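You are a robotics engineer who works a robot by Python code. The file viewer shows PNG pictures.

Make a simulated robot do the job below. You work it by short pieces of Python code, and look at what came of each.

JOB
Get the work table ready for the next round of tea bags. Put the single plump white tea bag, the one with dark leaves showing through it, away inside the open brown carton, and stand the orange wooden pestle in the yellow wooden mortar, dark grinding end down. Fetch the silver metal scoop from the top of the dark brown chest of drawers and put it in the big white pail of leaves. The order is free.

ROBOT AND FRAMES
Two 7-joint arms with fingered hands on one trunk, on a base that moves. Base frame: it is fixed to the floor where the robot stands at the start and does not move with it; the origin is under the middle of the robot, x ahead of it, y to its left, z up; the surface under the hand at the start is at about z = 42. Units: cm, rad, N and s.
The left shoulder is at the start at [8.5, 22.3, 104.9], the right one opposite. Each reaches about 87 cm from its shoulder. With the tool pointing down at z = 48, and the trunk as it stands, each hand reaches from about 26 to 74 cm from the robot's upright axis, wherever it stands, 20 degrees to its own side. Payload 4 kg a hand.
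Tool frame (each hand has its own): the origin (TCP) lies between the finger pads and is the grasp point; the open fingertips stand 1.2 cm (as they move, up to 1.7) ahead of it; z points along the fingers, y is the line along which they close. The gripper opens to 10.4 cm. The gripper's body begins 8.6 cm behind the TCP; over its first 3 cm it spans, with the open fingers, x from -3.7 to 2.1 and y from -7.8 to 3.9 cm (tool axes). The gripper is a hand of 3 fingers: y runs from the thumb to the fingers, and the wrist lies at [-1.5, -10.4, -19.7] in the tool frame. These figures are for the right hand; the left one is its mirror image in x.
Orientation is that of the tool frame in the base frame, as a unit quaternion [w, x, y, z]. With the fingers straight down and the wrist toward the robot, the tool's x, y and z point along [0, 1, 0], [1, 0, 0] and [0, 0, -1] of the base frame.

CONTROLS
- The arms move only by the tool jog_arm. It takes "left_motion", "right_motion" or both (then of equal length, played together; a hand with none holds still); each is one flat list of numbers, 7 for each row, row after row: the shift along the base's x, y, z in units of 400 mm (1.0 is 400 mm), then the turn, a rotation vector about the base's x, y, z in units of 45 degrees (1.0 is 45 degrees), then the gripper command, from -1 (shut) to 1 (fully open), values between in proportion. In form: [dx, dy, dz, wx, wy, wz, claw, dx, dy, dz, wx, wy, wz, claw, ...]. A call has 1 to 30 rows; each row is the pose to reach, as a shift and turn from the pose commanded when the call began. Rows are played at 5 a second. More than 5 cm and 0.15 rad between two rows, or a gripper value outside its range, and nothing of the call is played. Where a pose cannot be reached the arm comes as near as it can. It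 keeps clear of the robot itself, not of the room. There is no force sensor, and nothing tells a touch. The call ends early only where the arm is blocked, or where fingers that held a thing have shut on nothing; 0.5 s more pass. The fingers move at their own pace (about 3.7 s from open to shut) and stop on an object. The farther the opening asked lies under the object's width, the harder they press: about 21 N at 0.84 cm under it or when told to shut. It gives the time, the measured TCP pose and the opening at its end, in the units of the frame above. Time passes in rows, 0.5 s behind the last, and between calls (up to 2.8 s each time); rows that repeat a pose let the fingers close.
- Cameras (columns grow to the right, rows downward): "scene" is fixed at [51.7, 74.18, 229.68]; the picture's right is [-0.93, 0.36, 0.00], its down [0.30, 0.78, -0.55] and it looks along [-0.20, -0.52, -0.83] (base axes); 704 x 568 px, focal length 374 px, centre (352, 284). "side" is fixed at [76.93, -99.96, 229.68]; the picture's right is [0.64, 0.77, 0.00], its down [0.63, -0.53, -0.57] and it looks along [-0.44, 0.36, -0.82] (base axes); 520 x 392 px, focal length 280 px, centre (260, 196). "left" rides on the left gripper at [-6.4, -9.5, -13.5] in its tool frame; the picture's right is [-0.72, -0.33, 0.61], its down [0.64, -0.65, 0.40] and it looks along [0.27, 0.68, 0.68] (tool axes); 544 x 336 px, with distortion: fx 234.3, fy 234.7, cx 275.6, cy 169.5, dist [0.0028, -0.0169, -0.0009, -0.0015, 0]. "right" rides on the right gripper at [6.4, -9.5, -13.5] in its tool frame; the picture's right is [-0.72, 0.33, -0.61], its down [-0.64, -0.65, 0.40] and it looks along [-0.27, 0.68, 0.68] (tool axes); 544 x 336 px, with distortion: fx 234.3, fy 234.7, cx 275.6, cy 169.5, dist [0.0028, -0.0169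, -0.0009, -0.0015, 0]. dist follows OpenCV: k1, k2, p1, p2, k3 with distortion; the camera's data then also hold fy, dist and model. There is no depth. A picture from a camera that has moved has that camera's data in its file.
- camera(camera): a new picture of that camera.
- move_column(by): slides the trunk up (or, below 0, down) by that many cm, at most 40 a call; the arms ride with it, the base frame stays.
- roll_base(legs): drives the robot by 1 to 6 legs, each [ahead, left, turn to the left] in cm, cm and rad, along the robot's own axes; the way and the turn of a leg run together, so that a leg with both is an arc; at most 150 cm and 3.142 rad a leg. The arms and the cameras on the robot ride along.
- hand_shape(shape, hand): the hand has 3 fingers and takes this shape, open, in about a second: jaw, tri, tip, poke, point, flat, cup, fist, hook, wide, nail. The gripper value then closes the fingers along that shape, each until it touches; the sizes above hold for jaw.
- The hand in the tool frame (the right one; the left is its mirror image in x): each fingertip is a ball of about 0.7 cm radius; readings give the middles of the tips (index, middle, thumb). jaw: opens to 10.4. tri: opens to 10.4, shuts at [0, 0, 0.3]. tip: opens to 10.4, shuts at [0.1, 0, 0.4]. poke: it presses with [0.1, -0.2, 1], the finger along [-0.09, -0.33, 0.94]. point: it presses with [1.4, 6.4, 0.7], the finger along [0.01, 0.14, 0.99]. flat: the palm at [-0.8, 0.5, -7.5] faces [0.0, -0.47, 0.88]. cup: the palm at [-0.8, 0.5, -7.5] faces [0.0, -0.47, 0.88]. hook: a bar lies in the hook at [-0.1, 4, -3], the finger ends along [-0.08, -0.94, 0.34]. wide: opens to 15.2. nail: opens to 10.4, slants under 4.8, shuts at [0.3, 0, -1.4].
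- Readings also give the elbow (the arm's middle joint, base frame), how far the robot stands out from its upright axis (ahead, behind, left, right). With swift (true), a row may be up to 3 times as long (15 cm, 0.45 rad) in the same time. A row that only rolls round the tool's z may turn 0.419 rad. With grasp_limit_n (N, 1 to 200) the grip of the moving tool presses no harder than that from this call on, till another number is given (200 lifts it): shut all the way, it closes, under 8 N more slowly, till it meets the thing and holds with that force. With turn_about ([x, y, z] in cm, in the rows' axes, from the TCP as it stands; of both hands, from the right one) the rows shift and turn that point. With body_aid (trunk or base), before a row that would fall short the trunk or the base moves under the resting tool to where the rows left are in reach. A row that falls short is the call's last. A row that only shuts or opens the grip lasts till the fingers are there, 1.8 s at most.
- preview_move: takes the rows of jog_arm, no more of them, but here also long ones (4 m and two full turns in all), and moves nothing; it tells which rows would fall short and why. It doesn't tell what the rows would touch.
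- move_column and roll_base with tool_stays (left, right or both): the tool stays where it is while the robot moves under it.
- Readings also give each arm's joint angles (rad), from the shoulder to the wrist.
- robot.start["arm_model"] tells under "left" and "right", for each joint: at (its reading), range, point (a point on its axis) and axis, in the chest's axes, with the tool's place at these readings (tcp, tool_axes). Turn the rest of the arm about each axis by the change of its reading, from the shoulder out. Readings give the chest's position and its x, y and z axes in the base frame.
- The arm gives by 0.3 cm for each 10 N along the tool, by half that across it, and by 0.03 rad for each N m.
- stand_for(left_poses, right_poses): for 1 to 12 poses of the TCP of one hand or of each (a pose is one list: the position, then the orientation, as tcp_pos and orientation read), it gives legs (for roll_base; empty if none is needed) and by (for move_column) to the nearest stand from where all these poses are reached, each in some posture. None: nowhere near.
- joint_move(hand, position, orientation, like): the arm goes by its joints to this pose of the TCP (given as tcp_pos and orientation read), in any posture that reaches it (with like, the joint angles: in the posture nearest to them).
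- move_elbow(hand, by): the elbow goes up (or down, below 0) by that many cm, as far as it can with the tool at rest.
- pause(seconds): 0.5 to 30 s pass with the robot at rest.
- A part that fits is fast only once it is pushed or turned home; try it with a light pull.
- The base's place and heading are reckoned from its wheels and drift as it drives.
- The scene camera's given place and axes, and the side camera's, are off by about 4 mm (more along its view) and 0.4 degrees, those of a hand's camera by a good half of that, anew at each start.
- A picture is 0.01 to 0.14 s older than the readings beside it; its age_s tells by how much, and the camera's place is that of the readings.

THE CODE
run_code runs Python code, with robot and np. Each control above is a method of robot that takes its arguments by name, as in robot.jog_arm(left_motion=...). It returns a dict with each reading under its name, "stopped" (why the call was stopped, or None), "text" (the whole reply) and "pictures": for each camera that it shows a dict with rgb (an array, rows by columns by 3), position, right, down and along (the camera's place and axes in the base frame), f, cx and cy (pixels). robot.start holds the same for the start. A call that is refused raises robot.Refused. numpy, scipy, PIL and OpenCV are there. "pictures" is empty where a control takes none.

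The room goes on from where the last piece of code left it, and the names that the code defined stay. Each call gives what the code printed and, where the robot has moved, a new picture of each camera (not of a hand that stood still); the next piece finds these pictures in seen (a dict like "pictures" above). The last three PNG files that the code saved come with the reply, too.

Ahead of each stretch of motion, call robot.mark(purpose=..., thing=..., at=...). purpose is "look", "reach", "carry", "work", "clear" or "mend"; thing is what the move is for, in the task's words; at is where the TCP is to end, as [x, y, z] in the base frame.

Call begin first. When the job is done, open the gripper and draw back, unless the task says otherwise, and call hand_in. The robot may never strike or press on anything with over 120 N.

Request:
begin()

```text
The code runs in /workdir/runs/start0.
t: 0.0
left_tcp_pos: [51.9, 30.41, 101.8]
left_orientation: [-0.001, 0.707, 0.707, -0.001]
left_width: 10.38
left_shape: jaw
left_fingertips: [[-0.67, 5.8, 0.31], [1.08, 5.88, 0.46], [0.06, -5.84, 0.23]]
left_joint angles: [0.777, 1.033, 0.045, 2.068, 1.091, -1.974, 0.627]
left_elbow: [27.2, 47.29, 97.41]
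right_tcp_pos: [49.62, -11.86, 102.27]
right_orientation: [-0.001, 0.707, 0.707, -0.001]
right_width: 10.37
right_shape: jaw
right_fingertips: [[0.62, 5.78, 0.21], [-0.97, 5.86, 0.35], [-0.02, -5.82, 0.24]]
right_joint angles: [1.232, 0.885, -0.504, 2.166, 1.136, -2.014, 1.194]
right_elbow: [35.61, -39.79, 104.0]
trunk travel left (down, up): [-45.9, 48.1]
robot x, y, heading: [0.19, -0.02, -0.003]
stands out: [59.4, 30.4, 55.4, 47.4]
chest position: [0.26, 0.14, 104.16]
chest axes: [[1.0, 0.0, -0.0025], [0.0, 1.0, -0.0007], [0.0025, 0.0007, 1.0]]
at 0 s; pictures: scene, right, left, side
```

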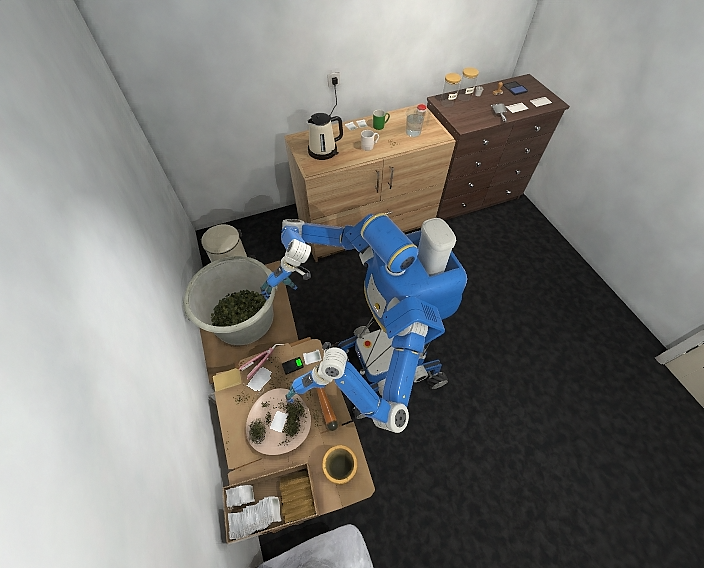

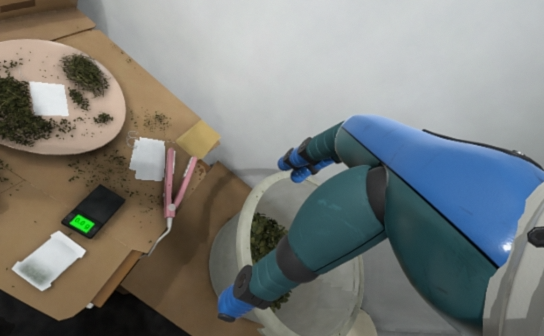

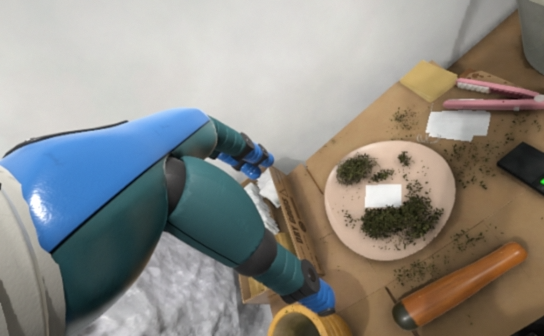

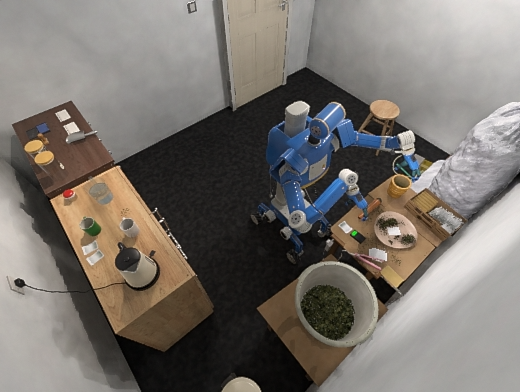

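```python
from PIL import Image
import cv2, json
S=robot.start
print(S.keys())
P=S['pictures']
for k,v in P.items():
    print(k,{a:(b if a!='rgb' else b.shape) for a,b in v.items()})
print(json.dumps(S['arm_model'],default=str))
def crop(p,box,sc,name):
    im=Image.fromarray(p['rgb']).crop(box)
    im=im.resize((int(im.width*sc),int(im.height*sc)),Image.LANCZOS); im.save(name)
crop(P['scene'],(180,240,400,560),4,'a.png')
crop(P['scene'],(410,50,590,160),6,'b.png')
crop(P['side'],(0,90,140,220),7,'c.png')
```

```text
dict_keys(['stopped', 'text', 't', 'left_tcp_pos', 'left_orientation', 'left_width', 'left_shape', 'left_fingertips', 'left_joint angles', 'left_elbow', 'right_tcp_pos', 'right_orientation', 'right_width', 'right_shape', 'right_fingertips', 'right_joint angles', 'right_elbow', 'trunk travel left (down, up)', 'robot x, y, heading', 'stands out', 'chest position', 'chest axes', 'pictures', 'arm_model'])
scene {'position': array([ 51.7 ,  74.18, 229.68]), 'right': array([-0.9338,  0.3578,  0.    ]), 'down': array([ 0.2983,  0.7785, -0.5522]), 'along': array([-0.1976, -0.5157, -0.8337]), 'f': 374.0, 'cx': 352.0, 'cy': 284.0, 'age_s': 0.07, 'rgb': (568, 704, 3)}
right {'position': array([ 40.35,  -5.2 , 115.97]), 'right': array([ 0.3268, -0.7188,  0.6136]), 'down': array([-0.6529, -0.6411, -0.4032]), 'along': array([ 0.6832, -0.2689, -0.6789]), 'f': 234.3, 'cx': 275.6, 'cy': 169.5, 'fy': 234.7, 'dist': array([ 0.0028, -0.0169, -0.0009, -0.0015,  0.    ]), 'model': 'radial', 'age_s': 0.067, 'rgb': (336, 544, 3)}
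left {'position': array([ 42.23,  24.06, 115.32]), 'right': array([-0.3263, -0.7191, -0.6135]), 'down': array([-0.6539,  0.6405, -0.4028]), 'along': array([ 0.6826,  0.2697, -0.6792]), 'f': 234.3, 'cx': 275.6, 'cy': 169.5, 'fy': 234.7, 'dist': array([ 0.0028, -0.0169, -0.0009, -0.0015,  0.    ]), 'model': 'radial', 'age_s': 0.087, 'rgb': (336, 544, 3)}
side {'position': array([ 76.93, -99.96, 229.68]), 'right': array([0.6385, 0.7696, 0.    ]), 'down': array([ 0.6342, -0.5261, -0.5665]), 'along': array([-0.436 ,  0.3617, -0.8241]), 'f': 280.0, 'cx': 260.0, 'cy': 196.0, 'age_s': 0.085, 'rgb': (392, 520, 3)}
{"left": {"at": [0.77685, 1.03289, 0.04503, 2.06822, 1.09048, -1.97309, 0.6257], "range": [[-1.15192, 2.96706], [-0.40143, 2.56563], [-2.56563, 2.56563], [0.03491, 2.51327], [-2.86234, 2.86234], [-2.00713, 2.00713], [-3.00197, 3.00197]], "point": [[6.73, 15.43, 0.11], [8.18, 22.26, 0.69], [13.19, 29.9, -2.26], [26.95, 47.18, -7.03], [32.97, 43.5, 0.98], [40.74, 31.76, 17.57], [44.06, 31.76, 13.19]], "axis": [[0.0008, -0.9551, -0.2961], [0.7115, -0.2076, 0.6714], [-0.5218, -0.796, 0.3068], [0.5023, -0.5774, -0.6437], [-0.357, 0.5395, -0.7625], [-0.4663, -0.8103, -0.355], [-0.6049, -0.0007, 0.7963]], "slides": [false, false, false, false, false, false, false], "tcp": [51.26, 30.26, -2.12], "tool_axes": [[-0.0001, 1.0, 0.0008], [1.0, 0.0001, 0.0039], [0.0039, 0.0008, -1.0]]}, "right": {"at": [1.23255, 0.88401, -0.50353, 2.16613, 1.13534, -2.01324, 1.19398], "range": [[-1.15192, 2.96706], [-0.40143, 2.56563], [-2.56563, 2.56563], [0.03491, 2.51327], [-2.86234, 2.86234], [-2.00713, 2.00713], [-3.00197, 3.00197]], "point": [[6.73, -15.57, 0.09], [8.68, -22.16, 1.41], [16.24, -28.0, 0.46], [35.49, -39.83, -0.02], [38.42, -31.73, 6.28], [38.54, -13.45, 18.09], [41.87, -13.45, 13.71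]], "axis": [[-0.0008, -0.9555, 0.2949], [-0.3296, -0.2782, -0.9022], [0.7872, -0.6086, -0.0999], [-0.2975, -0.5167, 0.8029], [0.0058, 0.8399, 0.5427], [0.7402, -0.3685, 0.5625], [0.6052, 0.0004, -0.7961]], "slides": [false, false, false, false, false, false, false], "tcp": [49.07, -11.93, -1.59], "tool_axes": [[0.0001, 1.0, 0.0006], [1.0, -0.0001, 0.0042], [0.0042, 0.0006, -1.0]]}}
at 0 s; pictures: a.png, b.png, c.png
```

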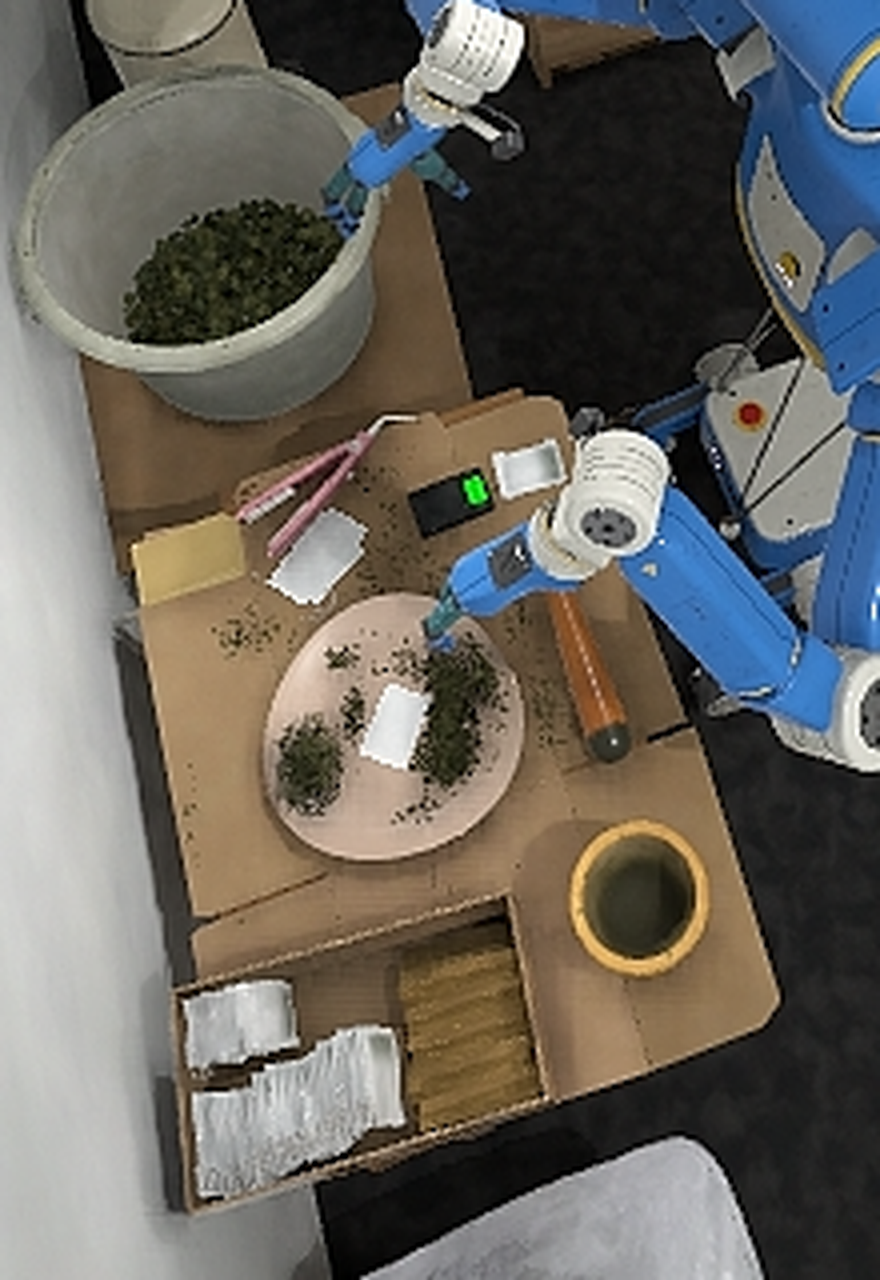

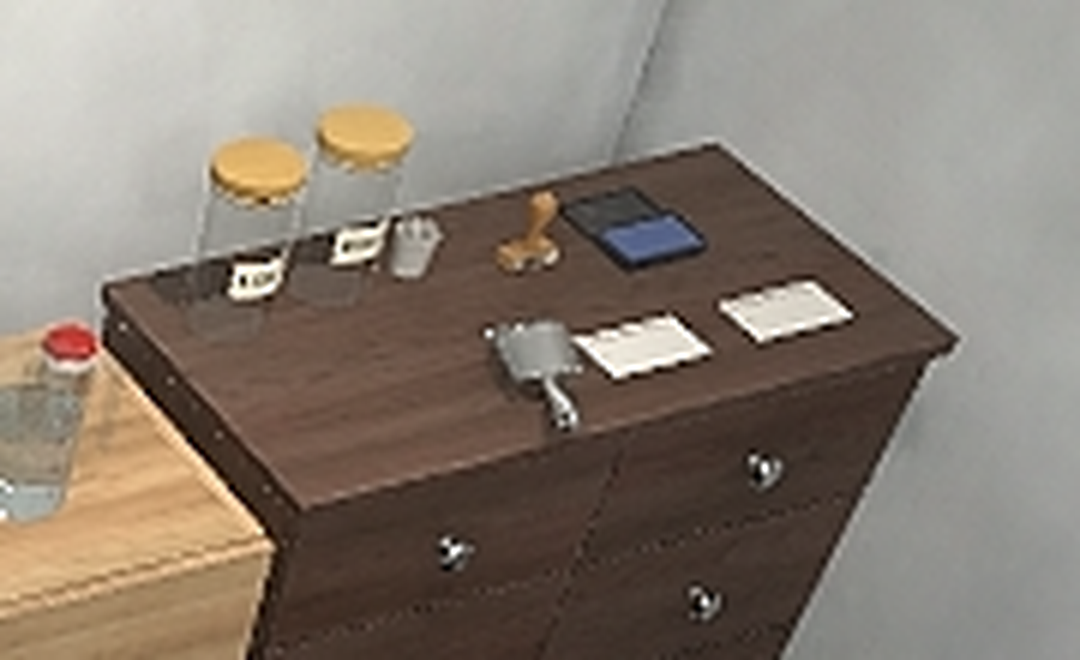

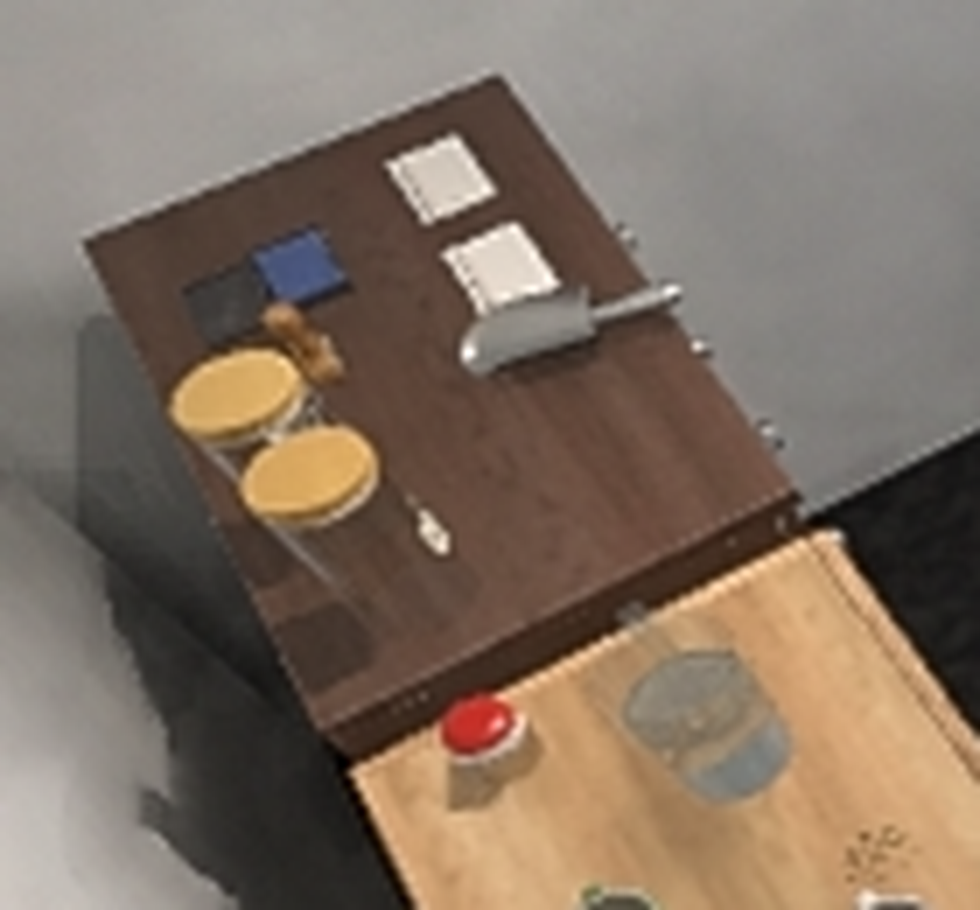

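```python
crop(P['side'],(290,150,480,360),5,'a.png')
crop(P['right'],(0,0,300,336),3.5,'b.png')
crop(P['left'],(220,40,544,336),3.5,'c.png')
```

```text
at 0 s; pictures: a.png, b.png, c.png
```

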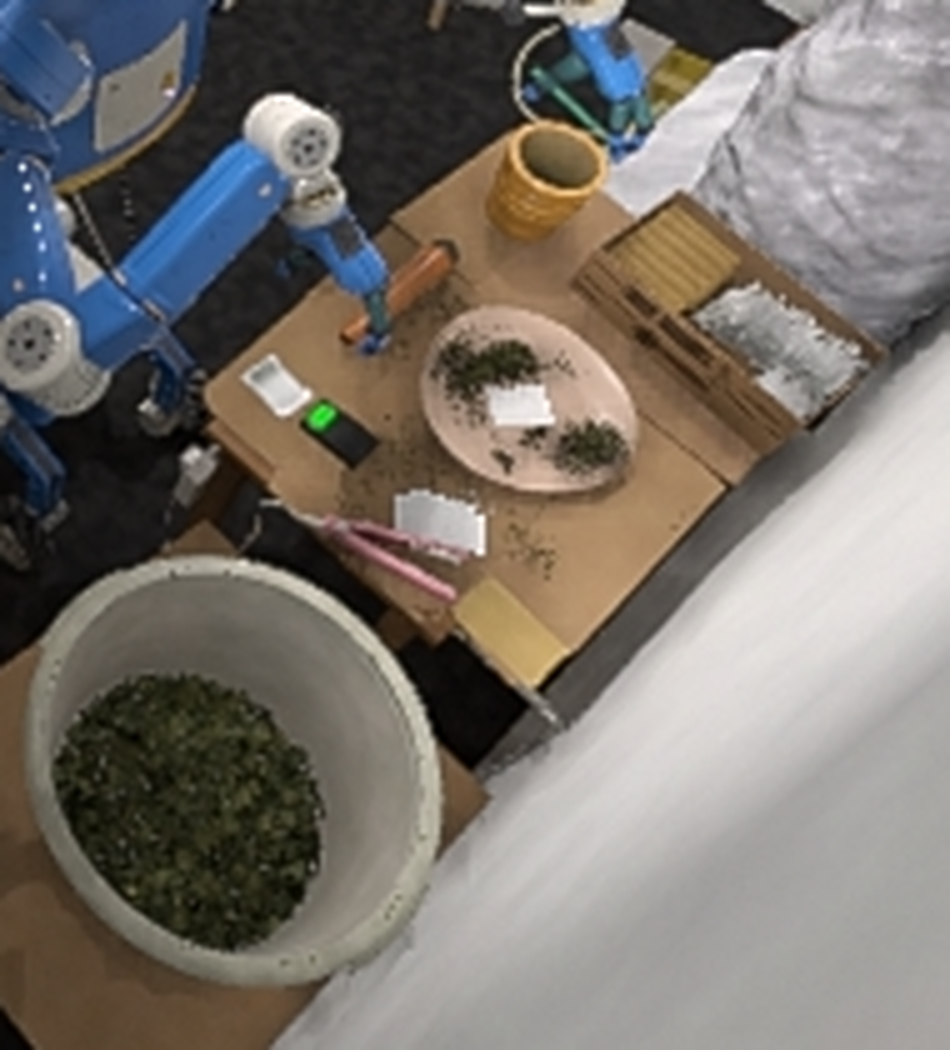

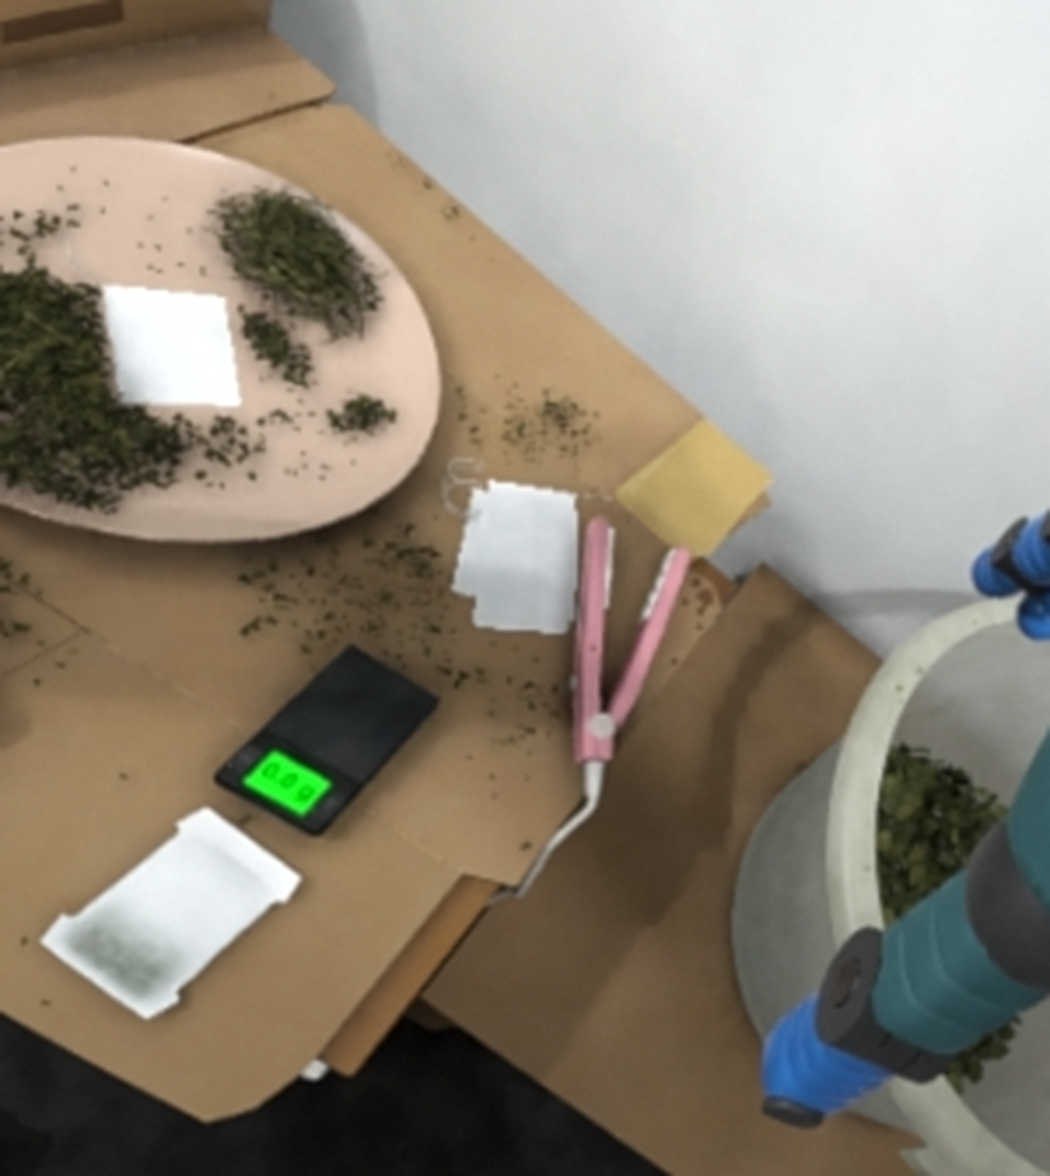

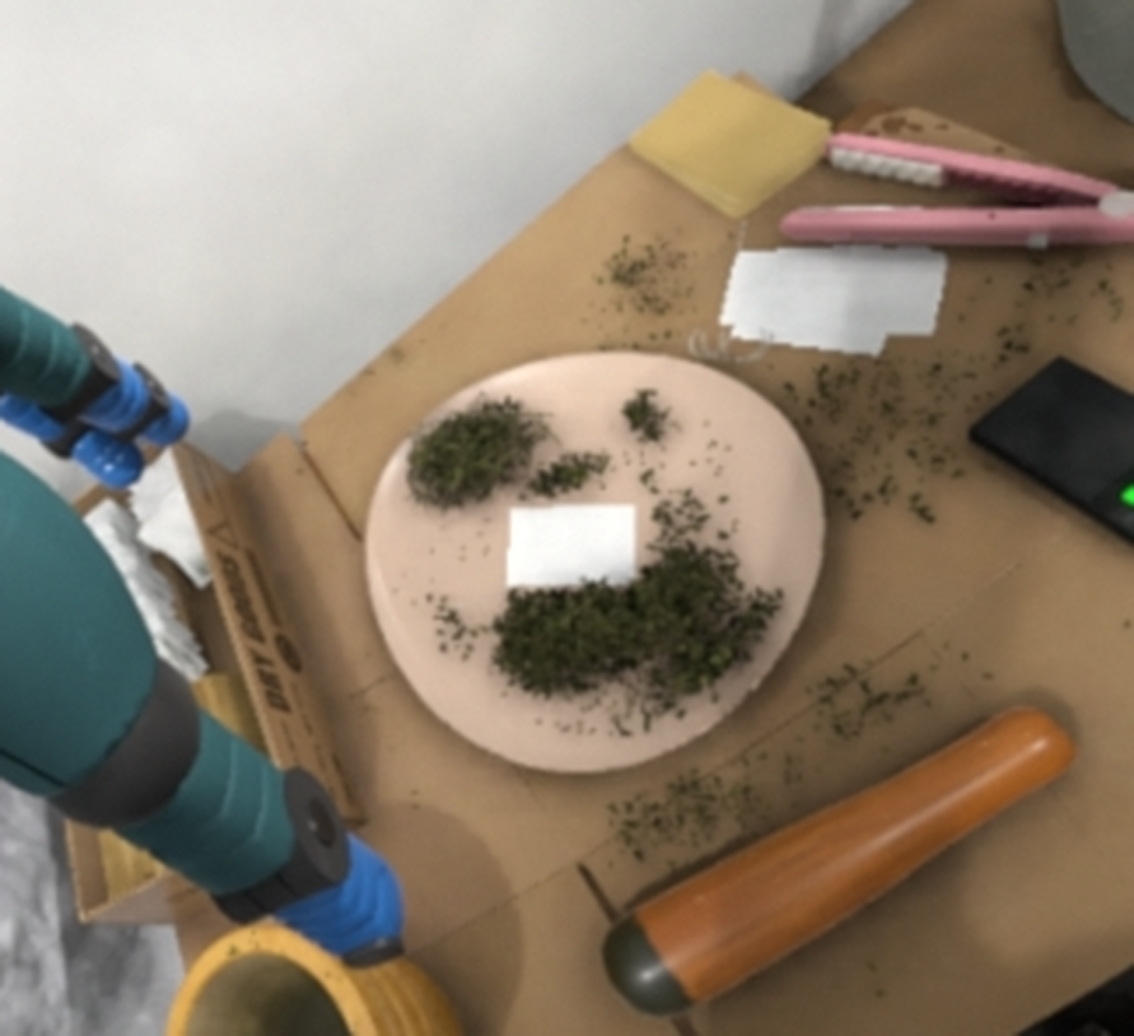

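```python
from scipy.spatial.transform import Rotation as Rot
from scipy.optimize import least_squares
np.set_printoptions(precision=2,suppress=True,linewidth=150)
def KD(p):
    return np.array([[p['f'],0,p['cx']],[0,p.get('fy',p['f']),p['cy']],[0,0,1.]]), np.array(p.get('dist',np.zeros(5)),float)
def ray(p,uv):
    K,D=KD(p)
    x,y=cv2.undistortPoints(np.array([[uv]],float),K,D)[0,0]
    d=np.array(p['right'])*x+np.array(p['down'])*y+np.array(p['along'])
    return np.array(p['position'],float), d/np.linalg.norm(d)
def onz(p,uv,z):
    o,d=ray(p,uv); return o+d*(z-o[2])/d[2]
def proj(p,X):
    X=np.atleast_2d(np.array(X,float))-np.array(p['position'])
    C=X@np.array([p['right'],p['down'],p['along']]).T
    K,D=KD(p)
    return cv2.projectPoints(C.reshape(-1,1,3),np.zeros(3),np.zeros(3),K,D)[0].reshape(-1,2)
def tri(obs):
    A=np.zeros((3,3));b=np.zeros(3)
    for p,uv in obs:
        o,d=ray(p,uv);M=np.eye(3)-np.outer(d,d);A+=M;b+=M@o
    X=np.linalg.solve(A,b)
    r=least_squares(lambda X:np.concatenate([proj(p,X)[0]-np.array(uv) for p,uv in obs]),X)
    return r.x, r.fun.round(1)
sc,sd,L0,R0=P['scene'],P['side'],P['left'],P['right']
fs=lambda u,v:(180+u/4,240+v/4)
fd=lambda u,v:(290+u/5,150+v/5)
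fr=lambda u,v:(u/3.5,v/3.5)
fl=lambda u,v:(220+u/3.5,40+v/3.5)
print('scale disp',tri([(sc,fs(476,490)),(sd,fd(322,416)),(R0,fr(288,782))]))
print('bag c1',tri([(sc,fs(503,499)),(sd,fd(312,396)),(R0,fr(205,807))]))
print('bag c2',tri([(sc,fs(492,453)),(sd,fd(283,417)),(R0,fr(302,880))]))
print('bag c3',tri([(sc,fs(556,439)),(sd,fd(240,376)),(R0,fr(147,1019))]))
print('bag c4',tri([(sc,fs(567,482)),(sd,fd(271,354)),(R0,fr(41,941))]))
print('plate bag',tri([(sc,fs(396,727)),(sd,fd(520,405)),(R0,fr(172,347)),(L0,fl(572,545))]))
print('pestle dark',tri([(sc,fs(609,742)),(sd,fd(447,253)),(L0,fl(655,963))]))
print('pestle top',tri([(sd,fd(350,334)),(L0,fl(1038,745))]))
print('mortar rim c',tri([(sc,fs(640,898)),(sd,fd(556,158))]))
print('carton corner near right',tri([(sc,fs(510,895)),(sd,fd(596,254))]))
print('carton corner near left',tri([(sc,fs(551,1103)),(sd,fd(680,191)),(L0,fl(80,920))]))
print('carton corner far right',tri([(sc,fs(175,990)),(sd,fd(806,430)),(L0,fl(176,447))]))
print('carton corner far left',tri([(sc,fs(191,1213)),(sd,fd(888,355))]))
print('table corner',tri([(sc,fs(558,399)),(sd,fd(205,395)),(R0,fr(212,1122))]))
gs=lambda u,v:(410+u/6,50+v/6)
gd=lambda u,v:(u/7,90+v/7)
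print('chest c',tri([(sc,gs(303,510)),(sd,gd(797,490))]))
print('chest c',tri([(sc,gs(958,340)),(sd,gd(499,73))]))
print('chest c',tri([(sc,gs(716,142)),(sd,gd(83,240))]))
print('chest c',tri([(sc,gs(103,287)),(sd,gd(322,732))]))
print('scoop end',tri([(sc,gs(568,422)),(sd,gd(677,293))]))
print('scoop neck',tri([(sc,gs(549,378)),(sd,gd(594,315))]))
print('sideboard c',tri([(sc,gs(275,542)),(sd,gd(833,533))]))
```

```text
scale disp (array([51.47,  2.44, 61.46]), array([-0.7, -0.5, -0.6,  0.7, -0.4, -0.2]))
bag c1 (array([48.72,  4.37, 60.63]), array([-0.5, -0.5, -0.3,  0.8, -0.3, -0.1]))
bag c2 (array([48.16, -1.44, 61.2 ]), array([-0.3, -0.5, -0.6,  0.6, -0.3, -0.2]))
bag c3 (array([40.44, -0.69, 60.54]), array([-0.5, -0.4, -0.2,  0.7, -0.3, -0.1]))
bag c4 (array([40.92,  4.95, 60.41]), array([-0.5, -0.5, -0.5,  1.1, -0.3, -0.2]))
plate bag (array([67.21, 24.83, 60.54]), array([-0.6, -1.3, -0.7,  0.6, -0.1,  0.2, -1. ,  0.5]))
pestle dark (array([45.88, 35.16, 62.1 ]), array([-0.1, -1.1, -1.9,  1.2, -0.9,  0.3]))
pestle top (array([45.7 , 14.95, 63.01]), array([-0.4, -0.2, -0.1, -0.1]))
mortar rim c (array([48.29, 52.68, 73.5 ]), array([ 0.1, -0.1,  0.2,  0.2]))
carton corner near right (array([60.16, 47.24, 68.79]), array([-0.3,  0.1, -0.5, -0.4]))
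carton corner near left (array([61.96, 65.05, 69.43]), array([-1. , -0. , -0.2, -0. ,  0. ,  0.5]))
carton corner far right (array([92.23, 44.02, 68.15]), array([ 0.4,  1.1, -2.1, -0.1, -0.4, -1.2]))
carton corner far left (array([93.77, 61.71, 69.93]), array([-0.3,  0.1, -0.5, -0.3]))
table corner (array([38.34, -5.84, 59.68]), array([-0.1, -0.2, -0.9, -0.3, -0. , -0.2]))
chest c (array([-85.65, -94.67,  86.15]), array([-0.,  0., -0., -0.]))
chest c (array([-168.73,  -94.82,   86.75]), array([-0.1,  0.1, -0.1, -0.2]))
chest c (array([-167.9 , -138.9 ,   87.24]), array([-0.2,  0.3, -0.2, -0.4]))
chest c (array([ -85.16, -139.06,   86.26]), array([-0.1,  0.1, -0.1, -0.1]))
scoop end (array([-115.37,  -93.2 ,   90.  ]), array([-0.2,  0.3, -0.2, -0.3]))
scoop neck (array([-118.17, -100.94,   89.74]), array([-0.3,  0.4, -0.3, -0.5]))
sideboard c (array([-82.43, -94.12,  83.06]), array([-0.6,  0.6, -0.5, -0.8]))
at 0 s; pictures: none, as the robot has not moved
```

```python
from PIL import ImageDraw
def zoom(p,box,s,pts=None,grid=10):
    im=Image.fromarray(p['rgb']).crop(box)
    im=im.resize((int(im.width*s),int(im.height*s)),Image.BICUBIC)
    d=ImageDraw.Draw(im)
    if grid:
        for u in range((box[0]//grid+1)*grid,box[2],grid):
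            x=(u-box[0])*s; d.line([x,0,x,6],fill='red'); d.text((x+2,6),str(u),fill='red')
        for v in range((box[1]//grid+1)*grid,box[3],grid):
            y=(v-box[1])*s; d.line([0,y,6,y],fill='red'); d.text((8,y-4),str(v),fill='red')
    if pts is not None:
        for u,v in proj(p,pts):
            x=(u-box[0])*s;y=(v-box[1])*s; d.ellipse([x-2,y-2,x+2,y+2],fill='cyan')
    return im
def cat(ims,name):
    W=sum(i.width for i in ims);H=max(i.height for i in ims)
    o=Image.new('RGB',(W,H));x=0
    for i in ims:o.paste(i,(x,0));x+=i.width
    o.save(name)
cat([zoom(R0,(0,220,100,305),8),zoom(sc,(295,340,330,375),14),zoom(sd,(330,213,360,243),14)],'a.png')
cat([zoom(sc,(215,435,375,550),8)],'b.png')
cat([zoom(sd,(380,165,475,250),11)],'c.png')
```

```text
at 0 s; pictures: a.png, b.png, c.png
```

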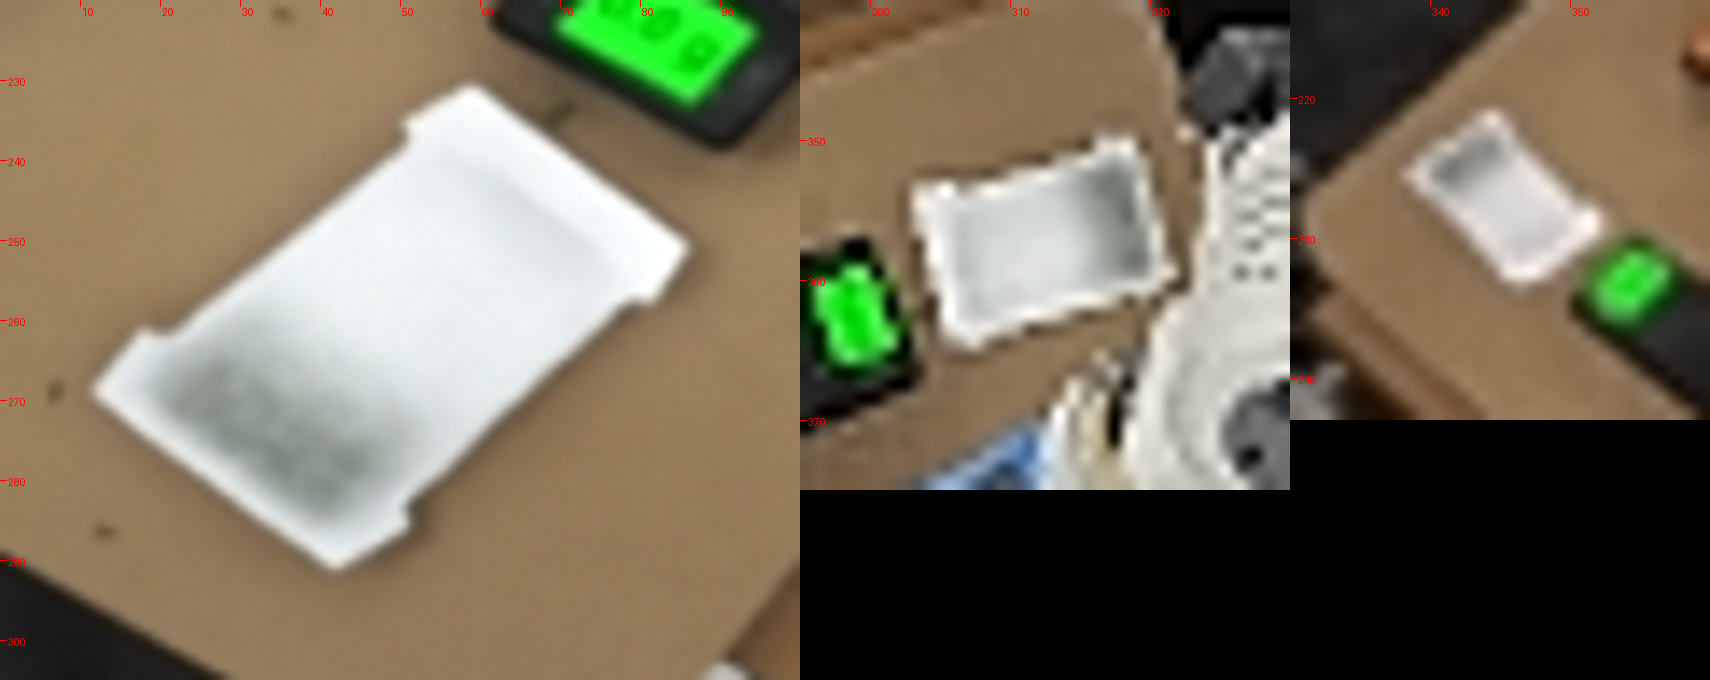

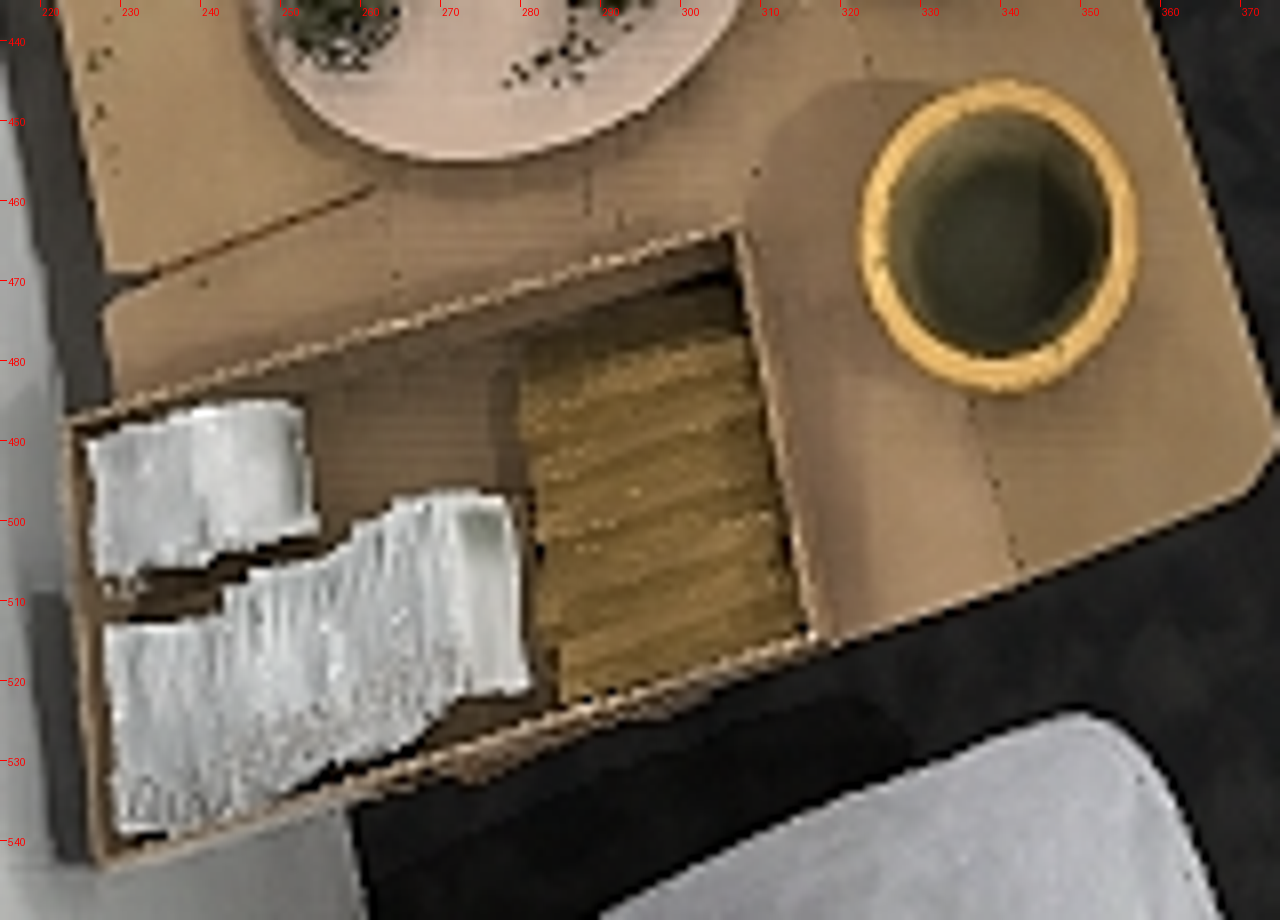

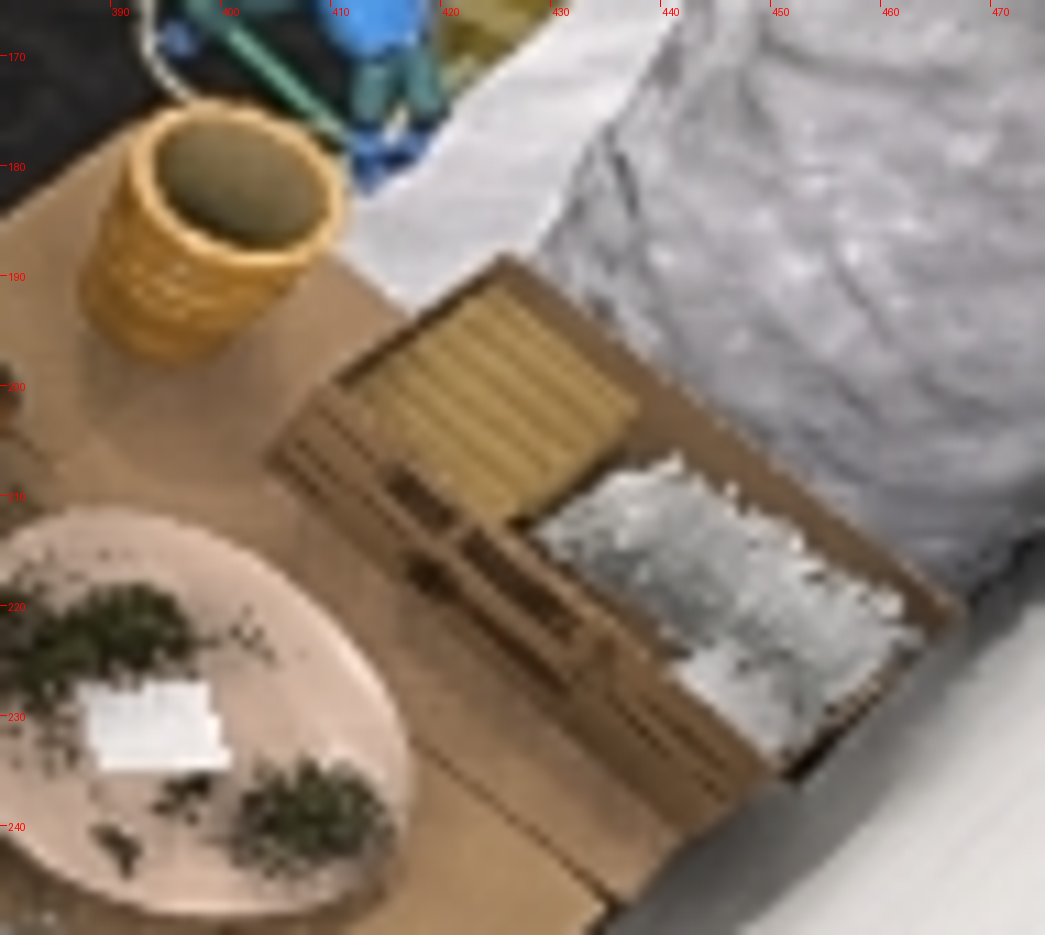

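```python
def ortho(p,xr,yr,z,s=20,step=5):
    # image: up = +x, left = +y
    xs=np.arange(xr[1],xr[0],-1/s); ys=np.arange(yr[1],yr[0],-1/s)
    X,Y=np.meshgrid(xs,ys,indexing='ij')
    uv=proj(p,np.c_[X.ravel(),Y.ravel(),np.full(X.size,z)]).astype(np.float32)-0.5
    im=cv2.remap(p['rgb'],uv[:,0].reshape(X.shape),uv[:,1].reshape(X.shape),cv2.INTER_CUBIC)
    im=Image.fromarray(im); d=ImageDraw.Draw(im,'RGBA')
    for x in range(int(np.ceil(xr[0]/step))*step,int(xr[1])+1,step):
        v=(xr[1]-x)*s; d.line([0,v,im.width,v],fill=(0,255,255,70)); d.text((2,v),'x%d'%x,fill='red')
    for y in range(int(np.ceil(yr[0]/step))*step,int(yr[1])+1,step):
        u=(yr[1]-y)*s; d.line([u,0,u,im.height],fill=(0,255,255,70)); d.text((u+2,2),'y%d'%y,fill='red')
    return im
cat([ortho(sc,(38,98),(40,70),60.3,16),ortho(sc,(38,98),(40,70),66,16),ortho(sc,(38,98),(40,70),69.3,16)],'a.png')
cat([ortho(sc,(38,98),(40,70),73.5,16),ortho(sd,(38,98),(40,70),66,16),ortho(sd,(38,98),(40,70),69.3,16)],'b.png')
a=ortho(L0,(36,56),(8,42),62.3,24);b=ortho(sc,(36,56),(8,42),62.3,24);c=ortho(sd,(36,56),(8,42),62.3,24); e=ortho(R0,(36,56),(-14,20),60.7,24)
o=Image.new('RGB',(a.width*2,a.height*2));o.paste(a,(0,0));o.paste(b,(0,a.height));o.paste(c,(a.width,0));o.paste(e,(a.width,a.height));o.save('c.png')
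```

```text
at 0 s; pictures: a.png, b.png, c.png
```

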